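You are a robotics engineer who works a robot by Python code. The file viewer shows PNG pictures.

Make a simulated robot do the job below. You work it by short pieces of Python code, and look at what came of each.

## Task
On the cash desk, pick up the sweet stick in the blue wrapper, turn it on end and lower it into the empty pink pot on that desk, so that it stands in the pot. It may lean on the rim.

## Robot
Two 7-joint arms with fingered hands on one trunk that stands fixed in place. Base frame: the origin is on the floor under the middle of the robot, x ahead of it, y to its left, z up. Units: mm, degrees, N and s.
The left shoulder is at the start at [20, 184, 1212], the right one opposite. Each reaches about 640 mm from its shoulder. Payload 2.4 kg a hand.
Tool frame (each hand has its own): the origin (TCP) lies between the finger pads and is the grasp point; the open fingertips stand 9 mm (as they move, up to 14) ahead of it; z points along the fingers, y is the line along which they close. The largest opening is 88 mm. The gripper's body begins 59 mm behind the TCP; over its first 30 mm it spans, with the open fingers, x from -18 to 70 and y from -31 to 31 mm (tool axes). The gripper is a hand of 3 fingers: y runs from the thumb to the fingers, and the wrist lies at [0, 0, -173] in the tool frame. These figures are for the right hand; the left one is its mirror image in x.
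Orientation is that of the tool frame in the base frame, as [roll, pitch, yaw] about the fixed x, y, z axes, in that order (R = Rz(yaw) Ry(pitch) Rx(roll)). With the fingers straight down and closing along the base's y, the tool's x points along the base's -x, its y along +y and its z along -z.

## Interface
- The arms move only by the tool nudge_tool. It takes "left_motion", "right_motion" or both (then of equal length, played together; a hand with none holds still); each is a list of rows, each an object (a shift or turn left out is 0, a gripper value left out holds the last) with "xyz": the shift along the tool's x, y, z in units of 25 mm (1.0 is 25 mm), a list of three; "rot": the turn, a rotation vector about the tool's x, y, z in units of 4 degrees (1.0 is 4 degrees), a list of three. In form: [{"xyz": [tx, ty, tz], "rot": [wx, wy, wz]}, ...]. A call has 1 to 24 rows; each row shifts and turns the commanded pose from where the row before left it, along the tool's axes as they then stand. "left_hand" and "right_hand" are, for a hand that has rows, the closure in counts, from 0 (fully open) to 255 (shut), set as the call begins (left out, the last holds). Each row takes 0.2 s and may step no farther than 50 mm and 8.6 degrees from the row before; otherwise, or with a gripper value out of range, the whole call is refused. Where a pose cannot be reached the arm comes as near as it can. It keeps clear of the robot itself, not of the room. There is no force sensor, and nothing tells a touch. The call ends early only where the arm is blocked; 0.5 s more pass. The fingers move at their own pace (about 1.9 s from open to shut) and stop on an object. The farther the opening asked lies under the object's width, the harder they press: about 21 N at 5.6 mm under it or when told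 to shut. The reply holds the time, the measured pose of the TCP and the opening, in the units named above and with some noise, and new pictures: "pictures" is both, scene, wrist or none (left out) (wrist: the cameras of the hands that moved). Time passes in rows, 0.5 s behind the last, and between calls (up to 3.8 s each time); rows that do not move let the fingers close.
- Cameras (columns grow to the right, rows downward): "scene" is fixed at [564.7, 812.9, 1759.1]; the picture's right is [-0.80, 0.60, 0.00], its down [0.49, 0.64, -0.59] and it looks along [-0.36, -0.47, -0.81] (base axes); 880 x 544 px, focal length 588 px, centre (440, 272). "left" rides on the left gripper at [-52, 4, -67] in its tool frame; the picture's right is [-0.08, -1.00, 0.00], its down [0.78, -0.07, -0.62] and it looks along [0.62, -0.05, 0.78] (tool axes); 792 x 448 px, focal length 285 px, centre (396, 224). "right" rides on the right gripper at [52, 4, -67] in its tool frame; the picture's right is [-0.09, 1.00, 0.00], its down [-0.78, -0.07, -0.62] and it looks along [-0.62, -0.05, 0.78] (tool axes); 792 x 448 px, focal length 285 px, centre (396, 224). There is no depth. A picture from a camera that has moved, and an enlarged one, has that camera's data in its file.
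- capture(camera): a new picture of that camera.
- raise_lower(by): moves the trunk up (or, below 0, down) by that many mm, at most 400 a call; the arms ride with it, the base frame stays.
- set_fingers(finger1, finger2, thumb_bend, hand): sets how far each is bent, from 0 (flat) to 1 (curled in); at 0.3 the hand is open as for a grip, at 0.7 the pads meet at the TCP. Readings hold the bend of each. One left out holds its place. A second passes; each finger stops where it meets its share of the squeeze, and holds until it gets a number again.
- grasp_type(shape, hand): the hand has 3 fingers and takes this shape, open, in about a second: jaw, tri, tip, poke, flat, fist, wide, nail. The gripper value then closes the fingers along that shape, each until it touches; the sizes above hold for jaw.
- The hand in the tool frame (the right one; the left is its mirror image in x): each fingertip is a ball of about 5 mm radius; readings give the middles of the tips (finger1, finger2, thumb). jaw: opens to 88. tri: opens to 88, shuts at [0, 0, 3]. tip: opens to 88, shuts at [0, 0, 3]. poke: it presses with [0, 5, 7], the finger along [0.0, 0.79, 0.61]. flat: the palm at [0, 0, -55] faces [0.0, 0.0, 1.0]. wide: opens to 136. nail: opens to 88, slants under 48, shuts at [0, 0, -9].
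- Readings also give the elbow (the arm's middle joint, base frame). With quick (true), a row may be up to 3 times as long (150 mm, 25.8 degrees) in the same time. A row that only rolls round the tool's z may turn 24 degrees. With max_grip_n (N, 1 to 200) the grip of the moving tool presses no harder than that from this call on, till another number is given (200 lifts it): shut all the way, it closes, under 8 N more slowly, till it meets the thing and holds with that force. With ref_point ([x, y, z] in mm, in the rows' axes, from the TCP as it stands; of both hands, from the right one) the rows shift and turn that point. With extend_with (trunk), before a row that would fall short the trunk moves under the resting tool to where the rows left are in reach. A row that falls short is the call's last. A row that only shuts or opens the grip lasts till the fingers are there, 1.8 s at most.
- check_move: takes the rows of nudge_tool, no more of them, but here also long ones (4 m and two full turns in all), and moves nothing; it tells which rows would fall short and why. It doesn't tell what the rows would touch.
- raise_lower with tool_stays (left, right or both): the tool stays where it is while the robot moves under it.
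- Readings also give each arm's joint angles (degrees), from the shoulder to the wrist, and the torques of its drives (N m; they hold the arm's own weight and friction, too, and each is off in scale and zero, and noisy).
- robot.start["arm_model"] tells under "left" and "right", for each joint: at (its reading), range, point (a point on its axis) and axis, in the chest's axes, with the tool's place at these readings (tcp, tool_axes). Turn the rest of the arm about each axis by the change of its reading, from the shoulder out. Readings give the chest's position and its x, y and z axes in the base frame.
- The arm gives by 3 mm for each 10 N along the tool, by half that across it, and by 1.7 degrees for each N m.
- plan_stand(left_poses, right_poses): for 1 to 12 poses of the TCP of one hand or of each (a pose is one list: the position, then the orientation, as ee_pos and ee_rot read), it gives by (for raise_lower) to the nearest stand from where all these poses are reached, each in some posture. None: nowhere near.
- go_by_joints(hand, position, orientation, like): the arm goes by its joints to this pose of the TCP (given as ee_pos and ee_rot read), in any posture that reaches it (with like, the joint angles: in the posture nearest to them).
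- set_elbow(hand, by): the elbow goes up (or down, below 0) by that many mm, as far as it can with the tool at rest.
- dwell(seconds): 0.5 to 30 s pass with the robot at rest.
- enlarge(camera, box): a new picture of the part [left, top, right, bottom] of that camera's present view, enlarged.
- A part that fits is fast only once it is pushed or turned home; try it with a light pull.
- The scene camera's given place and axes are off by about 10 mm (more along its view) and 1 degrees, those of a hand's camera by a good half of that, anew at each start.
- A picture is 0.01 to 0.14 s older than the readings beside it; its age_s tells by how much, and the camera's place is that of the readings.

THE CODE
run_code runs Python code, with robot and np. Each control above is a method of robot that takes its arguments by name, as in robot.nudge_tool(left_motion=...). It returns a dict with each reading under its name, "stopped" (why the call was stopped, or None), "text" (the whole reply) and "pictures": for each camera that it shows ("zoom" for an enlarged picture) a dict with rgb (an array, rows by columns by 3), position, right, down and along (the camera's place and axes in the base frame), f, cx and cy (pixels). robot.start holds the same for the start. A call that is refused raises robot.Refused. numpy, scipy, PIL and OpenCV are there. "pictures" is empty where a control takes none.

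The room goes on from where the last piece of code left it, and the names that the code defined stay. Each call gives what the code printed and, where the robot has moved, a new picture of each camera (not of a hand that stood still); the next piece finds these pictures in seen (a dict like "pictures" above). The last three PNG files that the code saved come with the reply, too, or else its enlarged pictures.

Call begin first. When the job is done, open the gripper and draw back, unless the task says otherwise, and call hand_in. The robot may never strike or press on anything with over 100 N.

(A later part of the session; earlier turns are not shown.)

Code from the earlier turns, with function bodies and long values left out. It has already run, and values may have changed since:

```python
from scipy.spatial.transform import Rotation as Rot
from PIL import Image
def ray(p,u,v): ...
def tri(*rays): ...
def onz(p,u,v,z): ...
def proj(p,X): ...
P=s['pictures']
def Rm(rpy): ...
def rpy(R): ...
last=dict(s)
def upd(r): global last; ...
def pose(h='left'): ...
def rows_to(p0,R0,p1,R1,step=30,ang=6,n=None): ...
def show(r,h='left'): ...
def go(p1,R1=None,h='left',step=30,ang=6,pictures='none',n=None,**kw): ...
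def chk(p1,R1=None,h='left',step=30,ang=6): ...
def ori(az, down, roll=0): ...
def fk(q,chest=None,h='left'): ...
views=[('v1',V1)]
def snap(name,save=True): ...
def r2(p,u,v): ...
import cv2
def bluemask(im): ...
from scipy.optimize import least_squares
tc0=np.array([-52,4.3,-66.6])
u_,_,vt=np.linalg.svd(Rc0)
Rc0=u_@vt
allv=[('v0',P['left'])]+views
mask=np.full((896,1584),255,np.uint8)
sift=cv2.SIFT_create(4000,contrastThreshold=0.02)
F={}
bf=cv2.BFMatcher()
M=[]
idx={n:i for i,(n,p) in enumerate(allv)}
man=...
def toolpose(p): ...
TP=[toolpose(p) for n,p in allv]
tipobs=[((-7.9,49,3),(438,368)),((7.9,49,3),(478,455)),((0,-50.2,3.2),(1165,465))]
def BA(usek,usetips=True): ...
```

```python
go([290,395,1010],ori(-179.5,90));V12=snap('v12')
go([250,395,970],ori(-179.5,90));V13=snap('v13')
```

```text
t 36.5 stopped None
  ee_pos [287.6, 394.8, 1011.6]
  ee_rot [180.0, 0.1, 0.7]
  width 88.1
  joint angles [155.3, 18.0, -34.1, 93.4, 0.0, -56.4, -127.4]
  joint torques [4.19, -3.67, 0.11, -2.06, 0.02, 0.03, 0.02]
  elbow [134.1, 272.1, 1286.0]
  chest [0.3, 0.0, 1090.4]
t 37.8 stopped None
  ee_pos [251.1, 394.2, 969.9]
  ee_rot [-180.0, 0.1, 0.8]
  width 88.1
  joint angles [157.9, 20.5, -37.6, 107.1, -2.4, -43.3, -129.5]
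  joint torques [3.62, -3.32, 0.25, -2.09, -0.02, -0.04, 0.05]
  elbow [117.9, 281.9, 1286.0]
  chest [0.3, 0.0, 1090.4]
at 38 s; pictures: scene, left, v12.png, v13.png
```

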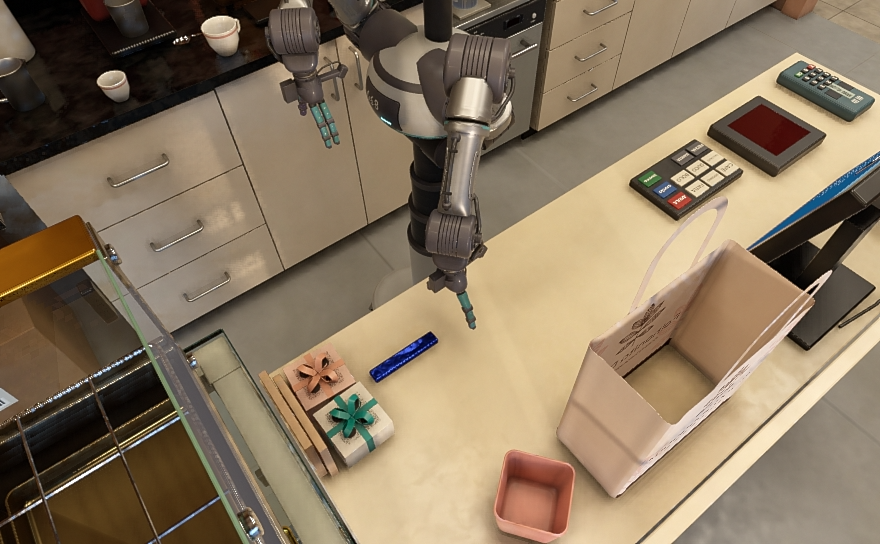

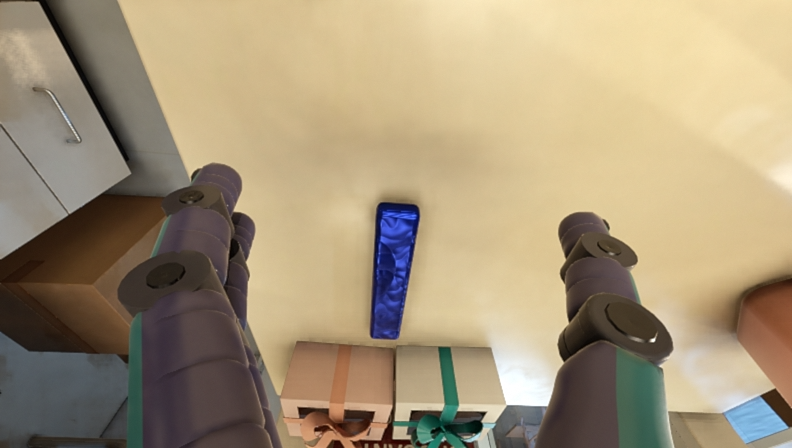

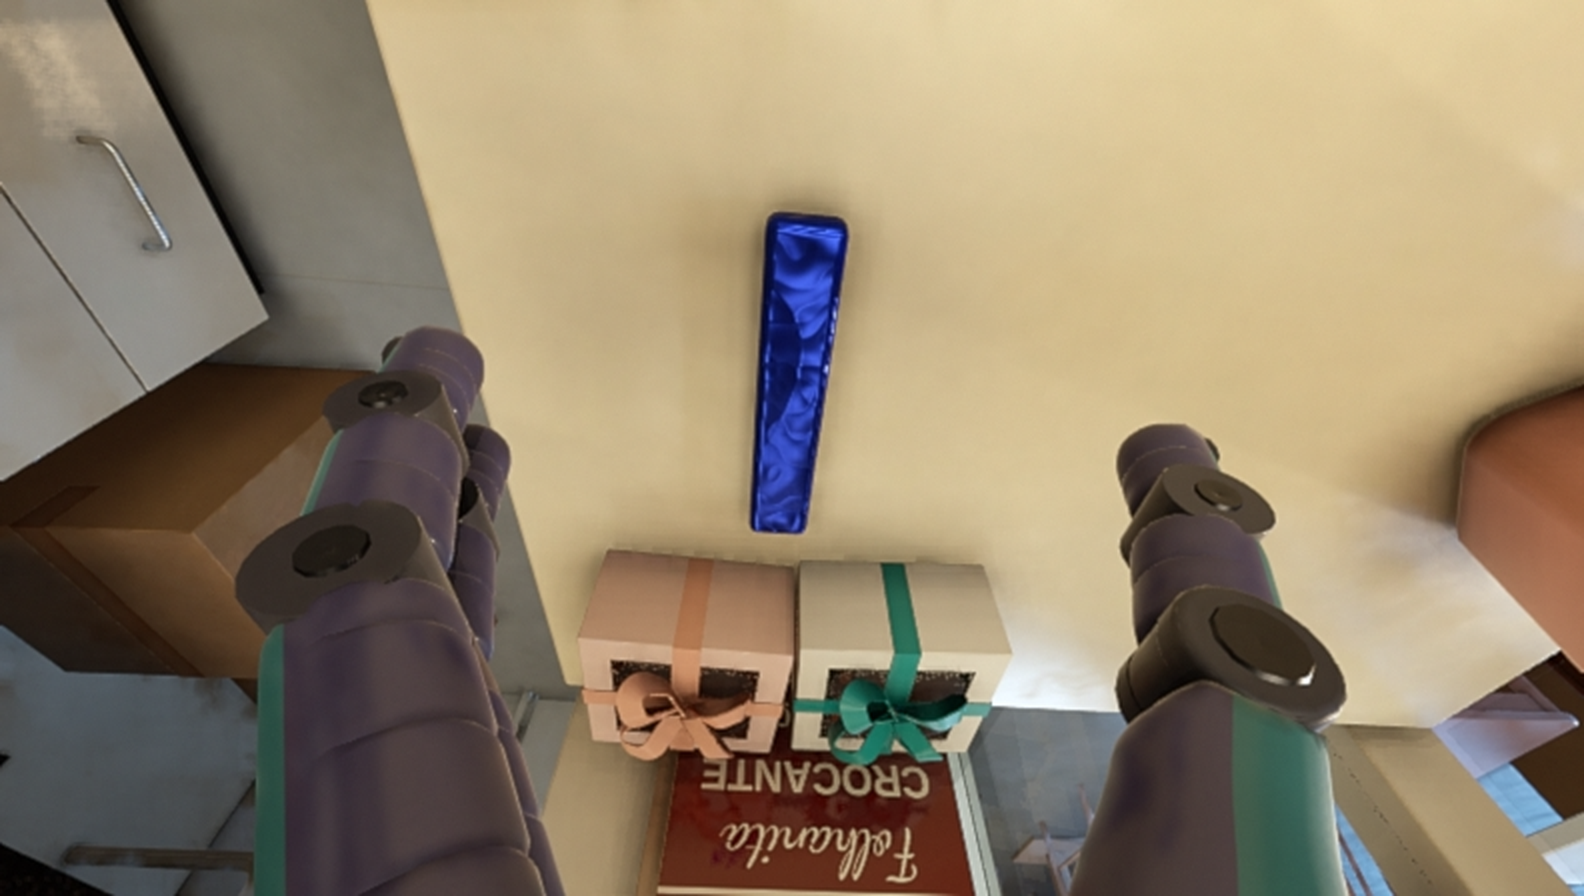

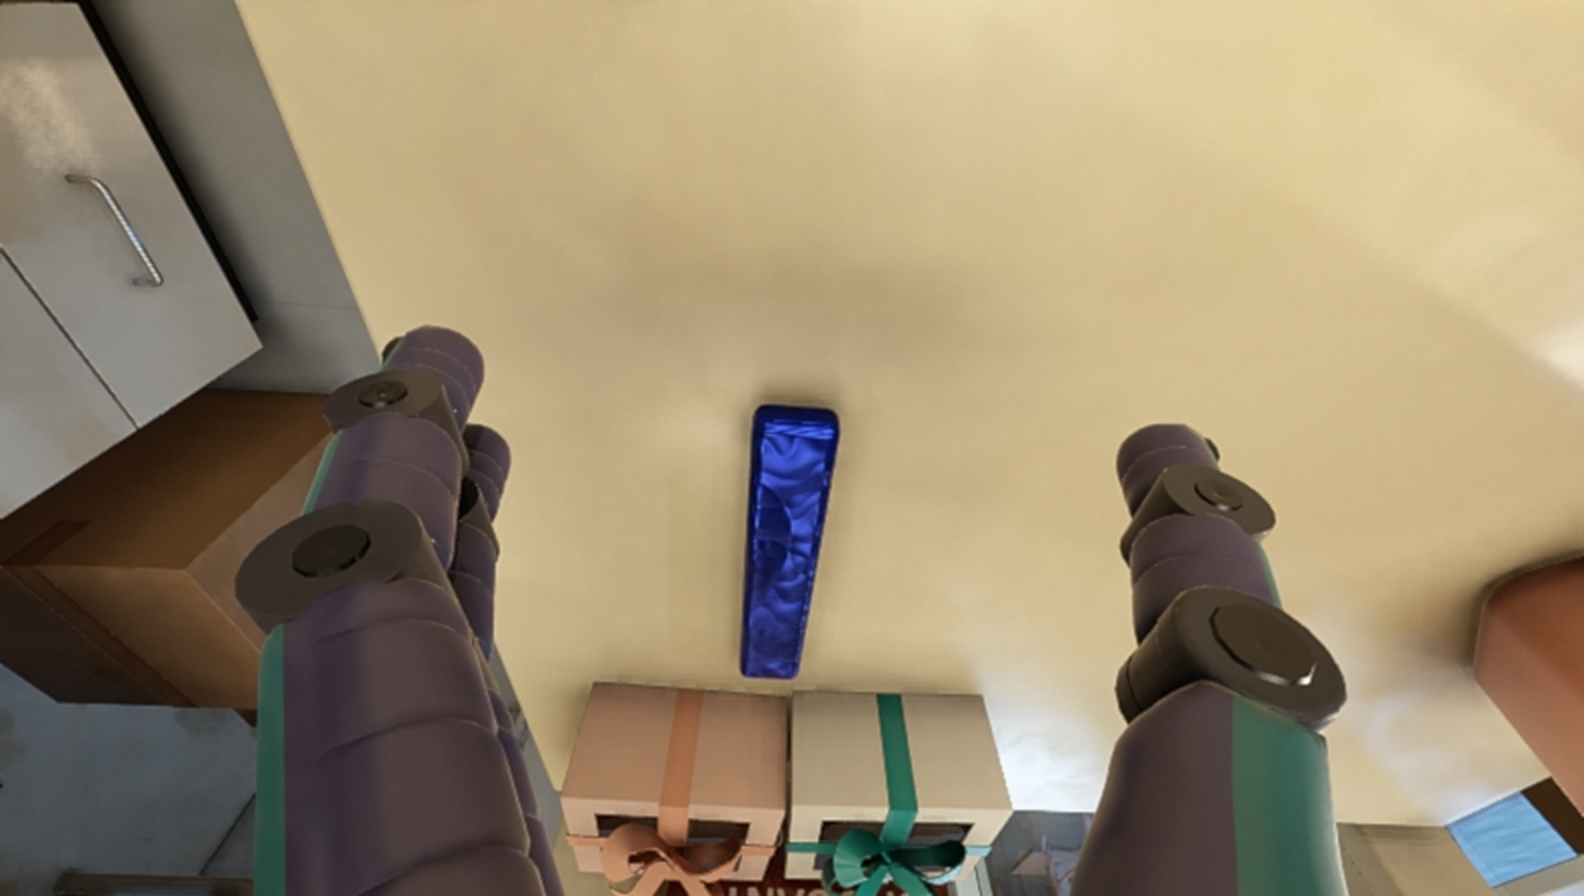

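```python
allv=[('v0',P['left'])]+views
idx={n:i for i,(n,p) in enumerate(allv)};TP=[toolpose(p) for n,p in allv]
for k in ('s-','s+','wbox2','pbox'): man.pop(k,None)
man.update({
 'pb--':dict(v9=(1044,468),v12=(609,549),v13=(594,682)),
 'wb--':dict(v9=(1138,267),v11=(385,217),v12=(800,561),v13=(793,690)),
 'wb-+':dict(v12=(982,564),v13=(982,695)),
 'wt--':dict(v9=(1217,331),v11=(284,270),v12=(801,648),v13=(791,802)),
 'wt-+':dict(v5=(1056,538),v12=(1011,653),v13=(1013,809)),
 'pt-+':dict(v9=(1225,340),v11=(253,260),v12=(793,653),v13=(784,809)),
 'pt--':dict(v9=(1086,552),v12=(579,637),v13=(562,797)),
 'pb-+':dict(v9=(1145,277),v11=(364,210),v12=(794,566),v13=(788,697))})
man['bagb']['v11']=(891,692);man['potN']['v11']=(697,820);man['potL']['v11']=(795,868);man['potR']['v11']=(566,853)
from scipy import ndimage as ndi
def stickcontour(p,seed=None):
    a=cv2.resize(p['rgb'],None,fx=4,fy=4,interpolation=cv2.INTER_LINEAR).astype(float)
    blue=(a[...,2]>2*a[...,0]+25)&(a[...,2]>2*a[...,1])
    l,n=ndi.label(blue);k=np.argmax(np.bincount(l.ravel())[1:])+1
    near=ndi.binary_dilation(l==k,iterations=30)
    m=near&(a[...,0]<85)&(a[...,1]<75)|(l==k)
    l,n=ndi.label(m);k=np.argmax(np.bincount(l.ravel())[1:])+1
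    ys,xs=np.nonzero(l==k);h=cv2.convexHull(np.c_[xs,ys].astype(np.float32))[:,0]
    return (h+0.5)/4
ang=np.radians(np.arange(0,360,15));D2=np.c_[np.cos(ang),np.sin(ang)]
SIL={n:(stickcontour(allv[idx[n]][1])@D2.T).max(0) for n in ('v4','v9','v11','v12','v13')}
sg=np.array([[a,b,c] for a in(-1,1) for b in(-1,1) for c in(-1,1)])
def BA2(usek,usetips=True):
    nv=len(allv);names=list(man)
    X0=np.array([tri(*[r2(allv[idx[v]][1],*uv) for v,uv in man[k].items()])[0] for k in names])
    I=np.array([m[0] for m in M]);J=np.array([m[1] for m in M]);PA=np.array([m[2] for m in M]);PB=np.array([m[3] for m in M])
    def unpack(x):
        Rc=Rc0@Rot.from_rotvec(np.radians(x[3:6])).as_matrix();tc=tc0+x[:3]
        f=285.3*(1+x[6]*usek);k=x[7]*usek;d=x[8:8+6*nv].reshape(nv,6)
        Rs=np.array([t[1] for t in TP])@Rot.from_rotvec(np.radians(d[:,3:])).as_matrix();ts=np.array([t[0] for t in TP])+d[:,:3]
        return Rc,tc,f,k,Rs@Rc,ts+Rs@tc,d,x[8+6*nv:-8].reshape(-1,3),x[-8:]
    def und(uv,f,k):
        q=(np.atleast_2d(uv)-[396,224])/f;q=q*(1+k*(q**2).sum(1,keepdims=True));return np.c_[q,np.ones(len(q))]
    def res(x):
        Rc,tc,f,k,Rw,C,d,X,st=unpack(x)
        d1=np.einsum('nij,nj->ni',Rw[I],und(PA,f,k));d2=np.einsum('nij,nj->ni',Rw[J],und(PB,f,k))
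        b=C[J]-C[I];n1=np.cross(b,d1);n2=np.cross(b,d2)
        e=(n1*d2).sum(1)/np.sqrt((n1**2).sum(1)+(n2**2).sum(1))*285/0.7
        out=[np.sign(e)*np.sqrt(np.log1p(e**2))]
        for q,kx in zip(X,names):
            for v,uv in man[kx].items():
                c=Rw[idx[v]].T@(q-C[idx[v]]);e=(c[:2]/c[2]-und(np.array(uv)/2,f,k)[0,:2])*285/(2.0 if kx.startswith('pot') else 0.7);out.append(np.sign(e)*np.sqrt(4*np.log1p(e**2/4)))
        cs=st[:3]+(sg*(st[4:7]/2-st[7]))@Rot.from_euler('z',st[3],degrees=True).as_matrix().T
        for v,sp in SIL.items():
            c=(cs-C[idx[v]])@Rw[idx[v]];q=c[:,:2]/c[:,2:];uv=q/(1+k*(q**2).sum(1,keepdims=True))*f+[396,224]
            out.append(((uv@D2.T+f*st[7]/c[:,2:]*np.sqrt(1+(q@D2.T)**2)).max(0)-sp)/1.0)
        if usetips:
          for q,uv in tipobs:
            c=Rc.T@(np.array(q)-tc);out.append((c[:2]/c[2]-und(np.array(uv)/2,f,k)[0,:2])*285/4)
        out+= [x[:3]/5,x[3:6]/0.6,x[6:8]/0.1,(d[:,:3]/0.8).ravel(),(d[:,3:]/0.15).ravel()]
        return np.concatenate(out)
    o=least_squares(res,np.r_[np.zeros(8+6*nv),X0.ravel(),348,396,900,0,130,21,12,2],x_scale='jac',max_nfev=40)
    print('cost',o.cost,'mount',o.x[:8].round(3),'stick',o.x[-8:].round(1))
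    U=unpack(o.x)
    for k,q in zip(names,U[-2]): print(' ',k,q.round(1),end=';')
    print();print(np.abs(U[6]).max(0).round(2))
    return U
U0=BA2(0);U0n=BA2(0,False);U1=BA2(1)
```

```text
cost 439.5794040898082 mount [ 1.764  1.86   5.231 -0.288 -0.542 -0.097 -0.    -0.   ] stick [3.508e+02 3.965e+02 9.051e+02 4.000e-01 1.275e+02 2.350e+01 9.400e+00
 4.700e+00]
  potL [288.3 701.3 986.4];  potF [353.1 745.9 990.3];  potR [404.2 684.6 987.5];  potN [336.7 635.9 986.3];  deskc [561.6 816.4 898. ];  bagb [240.3 640.2 920.6];  wbox [527.6 492.9 941.2];  pb-- [438.6 324.1 904.9];  wb-- [438.8 409.6 902.5];  wb-+ [423.8 487.8 909.6];  wt-- [439.1 409.7 946.2];  wt-+ [429.  491.  950.2];  pt-+ [444.8 406.7 945. ];  pt-- [438.  324.7 950.2];  pb-+ [443.1 407.  902.6];
[0.87 0.91 1.78 0.17 0.29 0.13]
cost 429.9644582770943 mount [ 0.688  1.639  4.429 -0.349 -0.584 -0.146 -0.    -0.   ] stick [3.510e+02 3.965e+02 9.047e+02 4.000e-01 1.283e+02 2.350e+01 8.000e+00
 4.000e+00]
  potL [288.2 700.4 987.9];  potF [352.8 745.1 991.7];  potR [403.9 683.9 989. ];  potN [336.7 635.4 987.6];  deskc [560.7 815.5 899.4];  bagb [240.1 641.3 921.1];  wbox [527.1 492.7 942.9];  pb-- [439.5 323.6 904.6];  wb-- [440.4 409.7 901.1];  wb-+ [423.9 488.2 909.6];  wt-- [441.1 409.8 945. ];  wt-+ [428.3 491.1 950.6];  pt-+ [446.4 406.8 944.4];  pt-- [439.  324.2 950.2];  pb-+ [444.6 407.1 901.5];
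[0.87 1.   1.49 0.19 0.26 0.18]
cost 428.68493856161604 mount [ 1.647e+00  1.735e+00  4.792e+00 -2.440e-01 -6.180e-01 -8.100e-02
 -3.000e-03 -8.000e-03] stick [3.508e+02 3.965e+02 9.049e+02 4.000e-01 1.277e+02 2.340e+01 8.100e+00
 4.000e+00]
  potL [287.9 701.3 986.3];  potF [352.7 746.3 990.2];  potR [404.2 684.8 987.3];  potN [336.5 635.8 986.3];  deskc [562.9 818.2 896.6];  bagb [240.6 639.4 920.7];  wbox [532.7 492.5 935.3];  pb-- [439.1 323.8 904.5];  wb-- [439.6 409.6 901.6];  wb-+ [423.9 488.  909.4];  wt-- [439.6 409.7 945.7];  wt-+ [429.1 491.1 949.8];  pt-+ [444.9 406.7 945. ];  pt-- [438.4 324.5 949.7];  pb-+ [443.6 407.  902.1];
[0.76 0.89 1.54 0.21 0.26 0.13]
at 38 s; pictures: none, as the robot has not moved
```

```python
Z=[{'xyz':[0,0,0],'rot':[0,0,0]}]
for c in (200,186,160,140):
    r=upd(robot.nudge_tool(left_motion=Z*4,left_hand=c,pictures='none',max_grip_n=12))
    print(c,r['left_width'],r['left_fingertips'],r['left_bend'],r['left_ee_pos'])
    if c==186:
        Vc=robot.capture(camera='left')['pictures']['left'];Image.fromarray(Vc['rgb']).resize((1584,896),Image.LANCZOS).save('c.png')
```

```text
200 16.6 [[-8.2, 14.5, 3.5], [7.9, 14.1, 4.4], [0.3, -14.9, 3.6]] [0.61, 0.62, 0.62] [251.4, 394.3, 970.1]
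186 20.2 [[-8.0, 16.7, 3.8], [8.7, 17.0, 4.2], [-0.1, -16.6, 2.9]] [0.6, 0.59, 0.61] [251.4, 394.3, 970.1]
160 30.3 [[-7.4, 22.4, 4.4], [8.5, 21.2, 3.8], [0.2, -21.7, 3.2]] [0.55, 0.55, 0.56] [251.4, 394.3, 970.1]
140 39.0 [[-7.6, 24.6, 4.1], [8.1, 25.3, 4.3], [-0.3, -26.3, 3.4]] [0.52, 0.52, 0.53] [251.4, 394.3, 970.1]
at 45 s; pictures: scene, left, c.png
```

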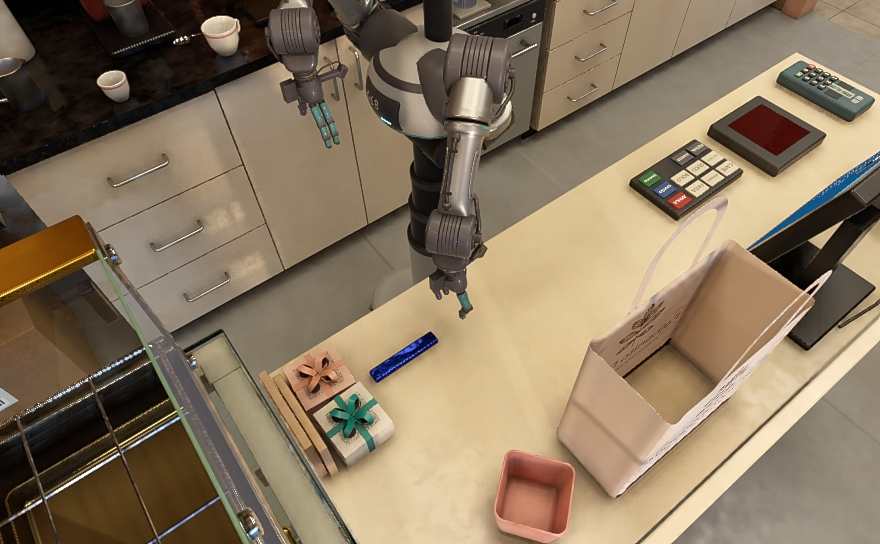

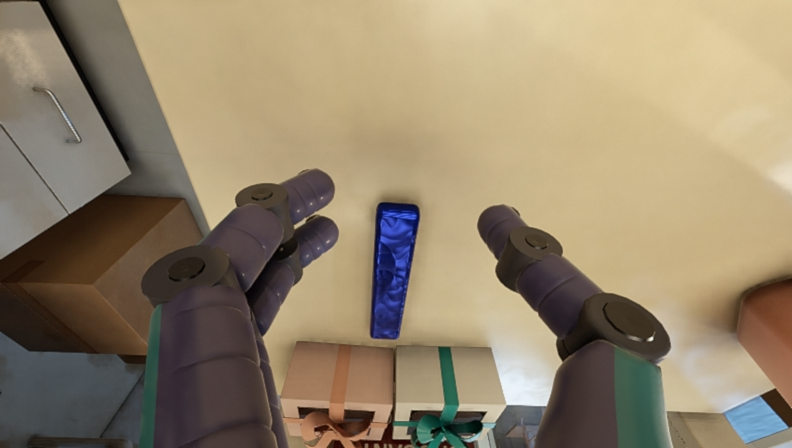

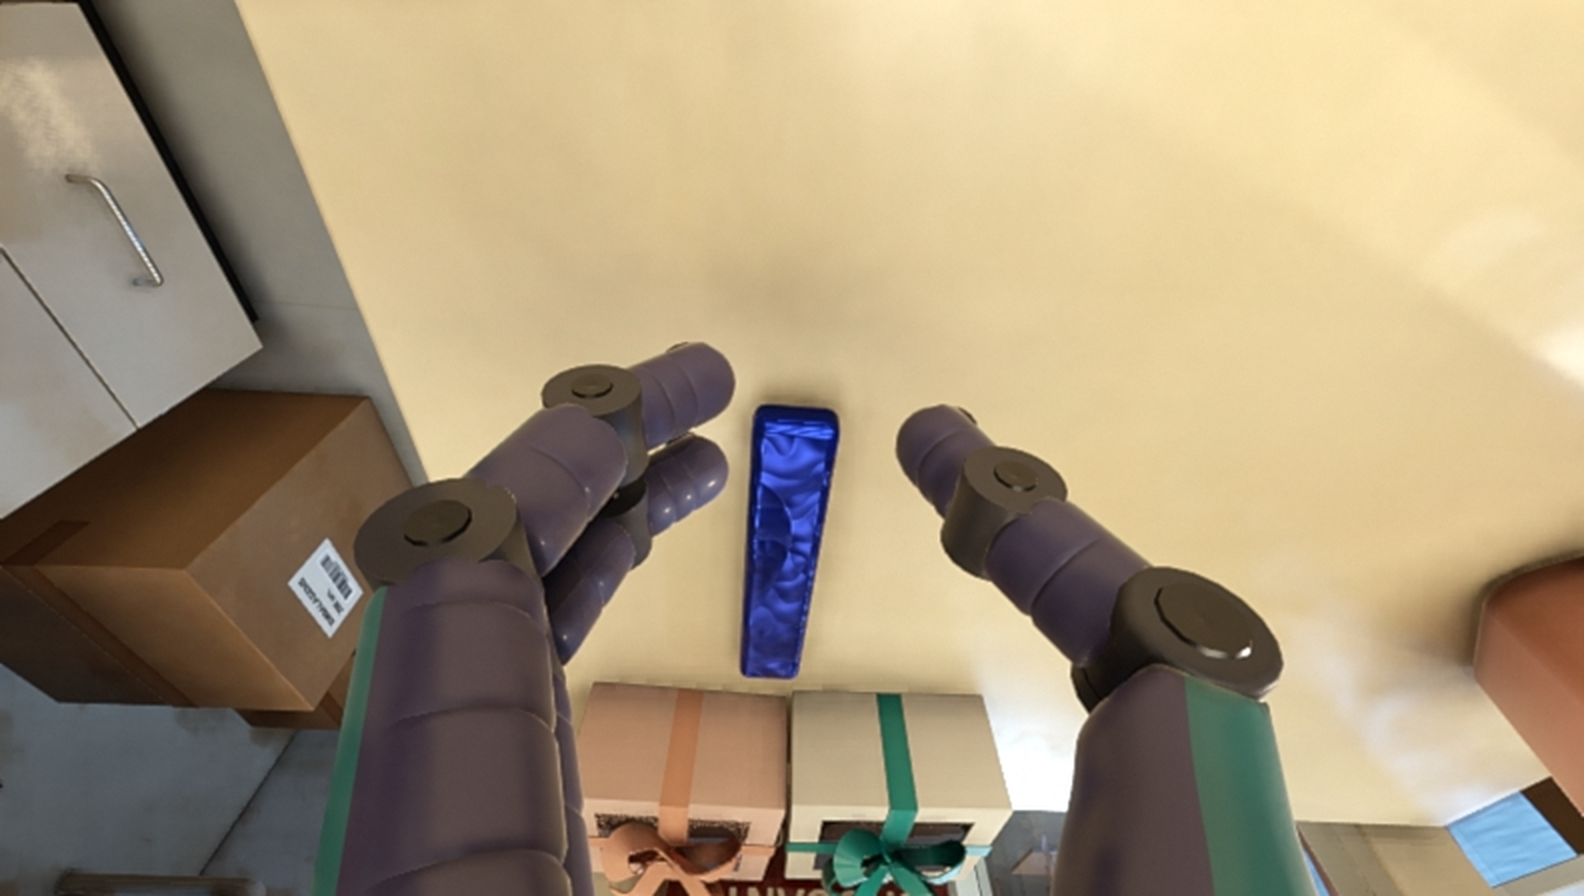

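```python
RG=ori(-179.6,90)
go([305,396.2,950],RG,step=15)
go([305,396.2,926],RG,step=8)
V14=snap('v14')
Rc,tc=U0[0],U0[1]
def cam(t,R): 
    Rw=R@Rc;return dict(position=t+R@tc,right=Rw[:,0],down=Rw[:,1],along=Rw[:,2],f=285.3,cx=396,cy=224)
def overlay(p,pts,name,scale=2):
    C=cam(*toolpose(p));im=cv2.resize(p['rgb'],None,fx=scale,fy=scale,interpolation=cv2.INTER_CUBIC)
    for q in pts: cv2.circle(im,tuple(int(v) for v in proj(C,q)*scale),3,(255,0,0),-1)
    Image.fromarray(im).save(name+'.png')
st=U0[-1];overlay(V14,st[:3]+(sg*st[4:7]/2)@Rot.from_euler('z',st[3],degrees=True).as_matrix().T,'v14')
```

```text
t 46.1 stopped None
  ee_pos [302.9, 396.3, 950.5]
  ee_rot [-179.9, 0.2, 0.2]
  width 39.0
  joint angles [144.9, 22.2, -30.3, 92.7, 1.6, -46.7, -127.7]
  joint torques [5.81, -3.02, -0.21, -1.59, -0.04, 0.07, -0.01]
  elbow [162.9, 288.8, 1255.8]
  chest [0.2, 0.1, 1090.8]
t 47.2 stopped None
  ee_pos [306.5, 398.8, 925.1]
  ee_rot [-179.9, 0.1, 0.2]
  width 39.0
  joint angles [140.7, 24.3, -28.4, 92.0, 1.6, -42.9, -127.5]
  joint torques [6.0, -3.69, -0.17, -1.62, -0.03, 0.06, 0.05]
  elbow [170.7, 293.6, 1243.1]
  chest [0.4, 0.1, 1090.8]
at 48 s; pictures: scene, left, v14.png
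```

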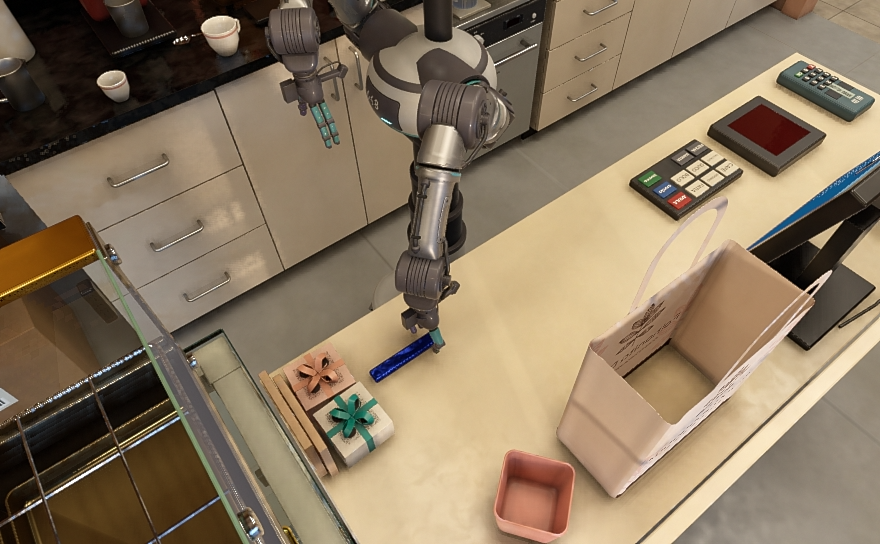

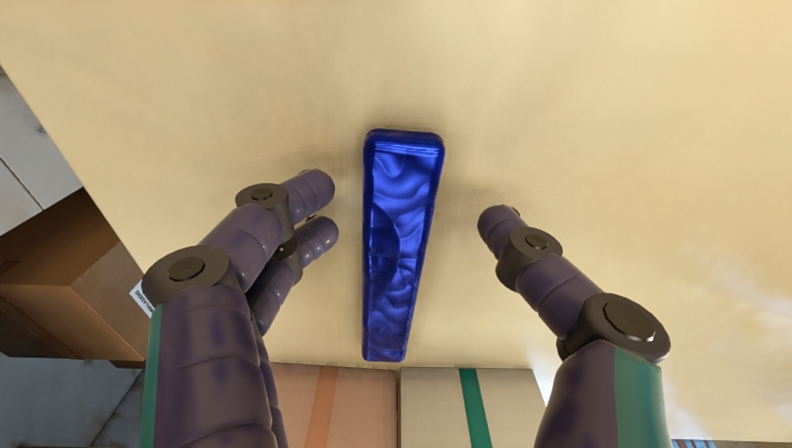

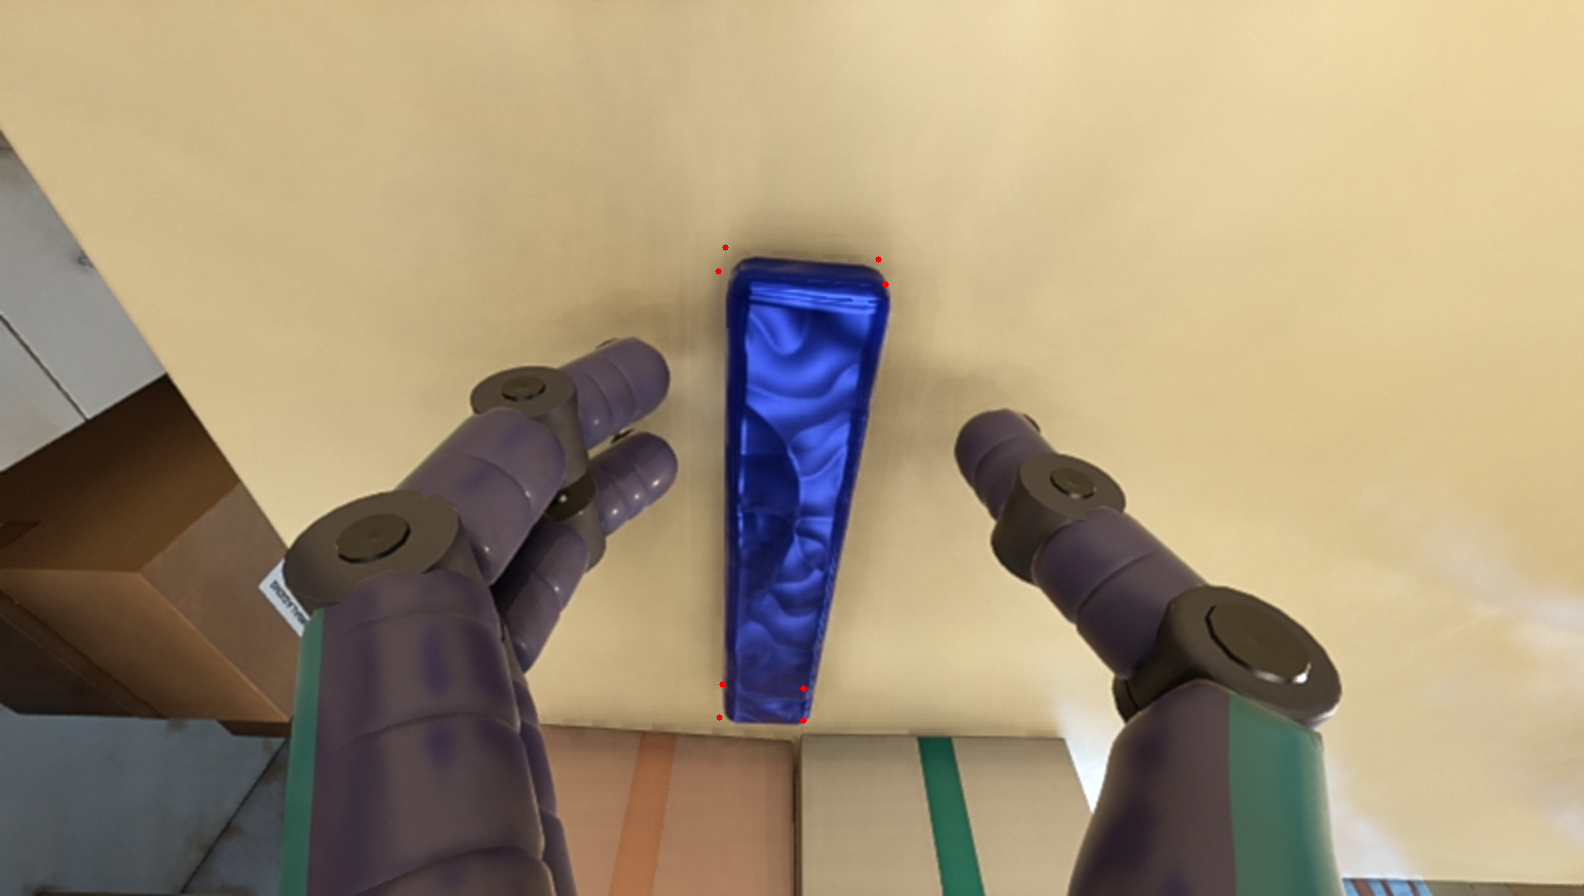

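```python
def rel(d,n=1,pad=1,**kw):
    t,R=pose();v=R.T@np.array(d,float)/n/25
    r=upd(robot.nudge_tool(left_motion=[{'xyz':v.tolist(),'rot':[0,0,0]}]*n+Z*pad,pictures='none',**kw))
    print(d,r['stopped'],r['left_ee_pos'],r['left_ee_rot'],r['left_joint torques'],r['left_width'],[q[2] for q in r['left_fingertips']]);return r
rel([-0.5,-1.0,-8],n=3)
for i in range(3): rel([0,0,-1.5])
V15=snap('v15')
```

```text
[-0.5, -1.0, -8] None [306.7, 396.5, 917.4] [-179.9, 0.1, 0.2] [5.45, -2.82, -0.01, -1.65, 0.01, 0.02, 0.03] 39.0 [4.1, 4.3, 3.4]
[0, 0, -1.5] None [305.9, 396.2, 915.0] [-179.9, 0.1, 0.2] [5.2, -2.73, 0.08, -2.05, -0.03, -0.09, -0.02] 39.0 [4.1, 4.3, 3.4]
[0, 0, -1.5] None [306.1, 396.6, 914.7] [-179.9, 0.1, 0.2] [5.3, -2.91, 0.0, -1.81, 0.0, -0.01, 0.01] 39.0 [4.1, 4.3, 3.4]
[0, 0, -1.5] None [306.0, 394.5, 912.3] [-179.9, 0.1, 0.2] [5.25, -2.75, -0.03, -1.71, 0.0, 0.0, 0.01] 39.0 [4.1, 4.3, 3.4]
at 51 s; pictures: scene, left, v15.png
```

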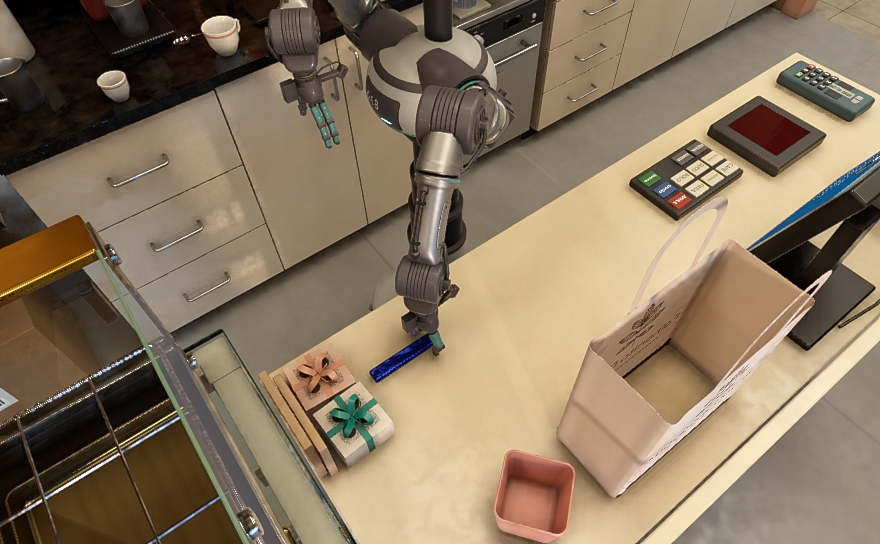

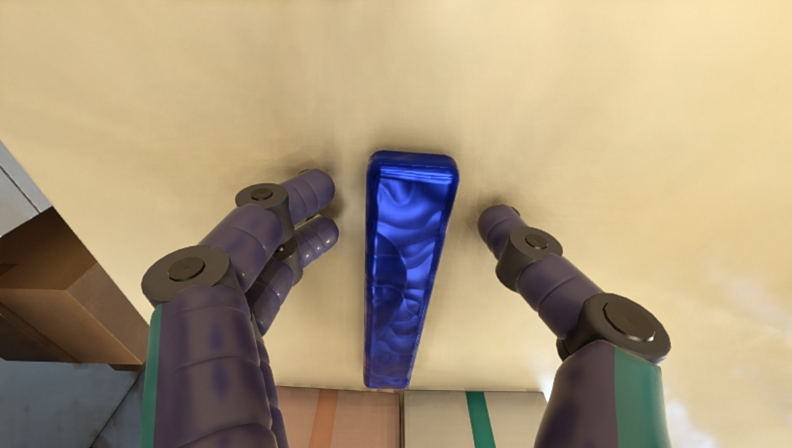

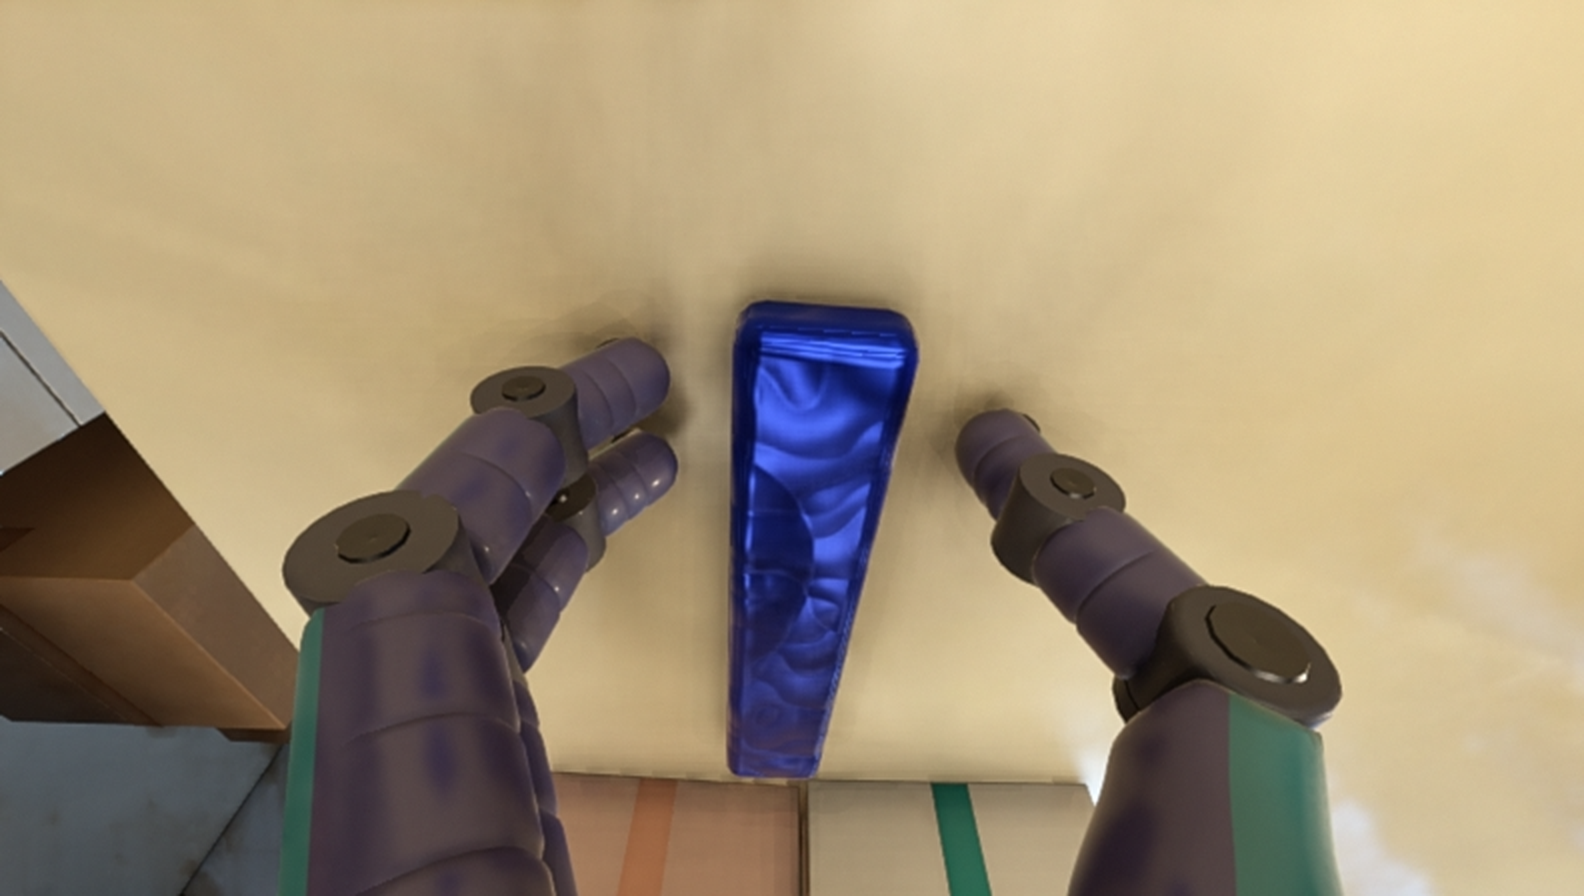

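```python
for i in range(6):
    r=rel([0,0,-1.0])
    if r['left_joint torques'][0]<4.6: break
V16=snap('v16')
```

```text
[0, 0, -1.0] None [305.4, 397.6, 911.8] [-179.9, 0.1, 0.2] [5.14, -2.77, 0.11, -1.94, -0.01, 0.0, 0.0] 39.0 [4.1, 4.3, 3.4]
[0, 0, -1.0] None [305.7, 395.9, 910.8] [-179.9, 0.1, 0.2] [5.13, -2.61, 0.15, -2.03, -0.01, -0.04, -0.04] 39.0 [4.1, 4.3, 3.4]
[0, 0, -1.0] None [305.7, 395.7, 910.1] [-179.9, 0.1, 0.2] [5.35, -3.68, -0.03, -1.73, 0.0, -0.03, 0.04] 39.0 [4.1, 4.3, 3.4]
[0, 0, -1.0] None [305.5, 396.0, 909.9] [180.0, 0.0, 0.3] [4.58, -2.11, -0.34, -1.24, -0.14, -0.17, -0.05] 39.3 [3.8, 4.3, 3.4]
at 54 s; pictures: scene, v16.png
```

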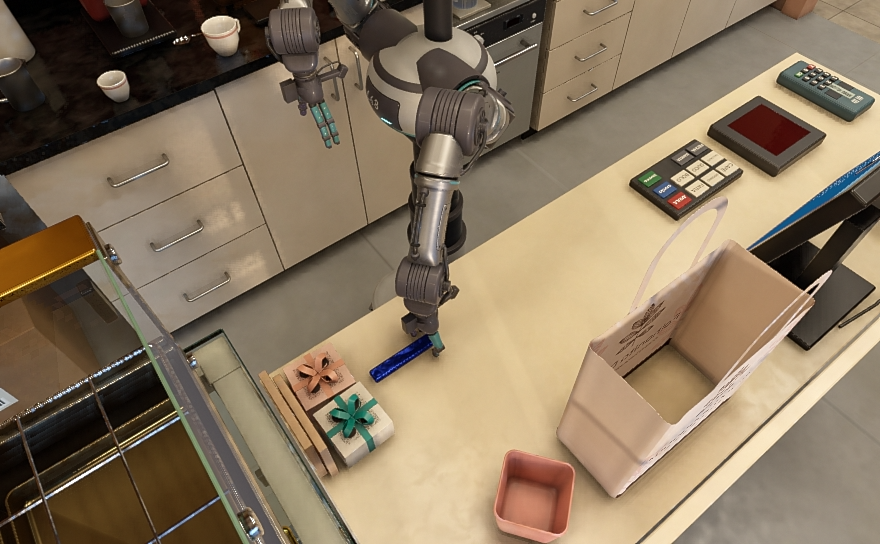

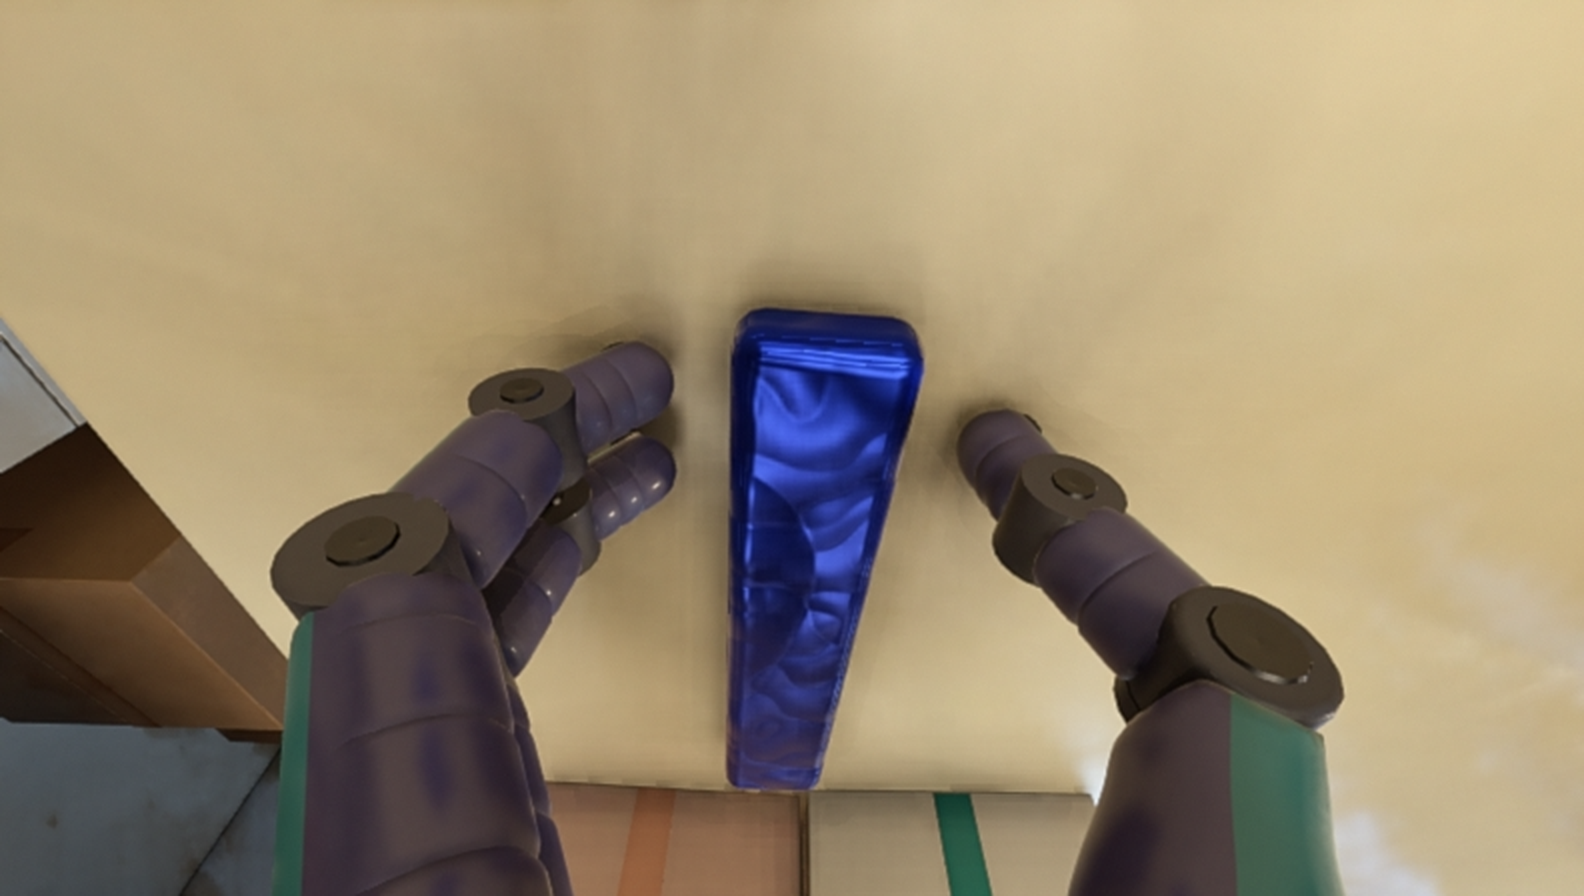

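```python
rel([0,0.5,1.2])
r=upd(robot.nudge_tool(left_motion=Z*6,left_hand=255,max_grip_n=12,pictures='none'));show(r);print(r['left_fingertips'])
V17=snap('v17')
rel([0,0,12],n=4)
V18=snap('v18')
z=robot.enlarge(camera='scene',box=[350,290,480,400])
Image.fromarray(z['pictures']['zoom']['rgb']).save('z.png')
```

```text
[0, 0.5, 1.2] None [305.9, 397.5, 910.2] [-179.9, 0.1, 0.3] [5.99, -3.7, -0.21, -1.46, -0.03, 0.0, 0.05] 40.0 [4.4, 3.4, 2.7]
t 56.4 stopped None
  ee_pos [306.0, 397.4, 910.2]
  ee_rot [-179.9, 0.1, 0.3]
  width 19.8
  joint angles [138.6, 25.3, -27.4, 92.5, 1.5, -40.3, -127.4]
  joint torques [5.73, -3.36, -0.1, -1.68, -0.03, -0.02, 0.0]
  elbow [178.9, 297.1, 1235.6]
  chest [0.4, 0.1, 1090.8]
[[-8.0, 15.0, 3.4], [8.1, 14.2, 3.5], [0.4, -14.8, 1.0]]
[0, 0, 12] None [306.4, 395.6, 921.5] [-179.9, 0.1, 0.3] [5.87, -3.47, -0.18, -1.62, -0.01, -0.02, 0.0] 19.8 [3.4, 3.5, 1.0]
at 59 s; pictures: scene, left, v17.png, v18.png, z.png
```

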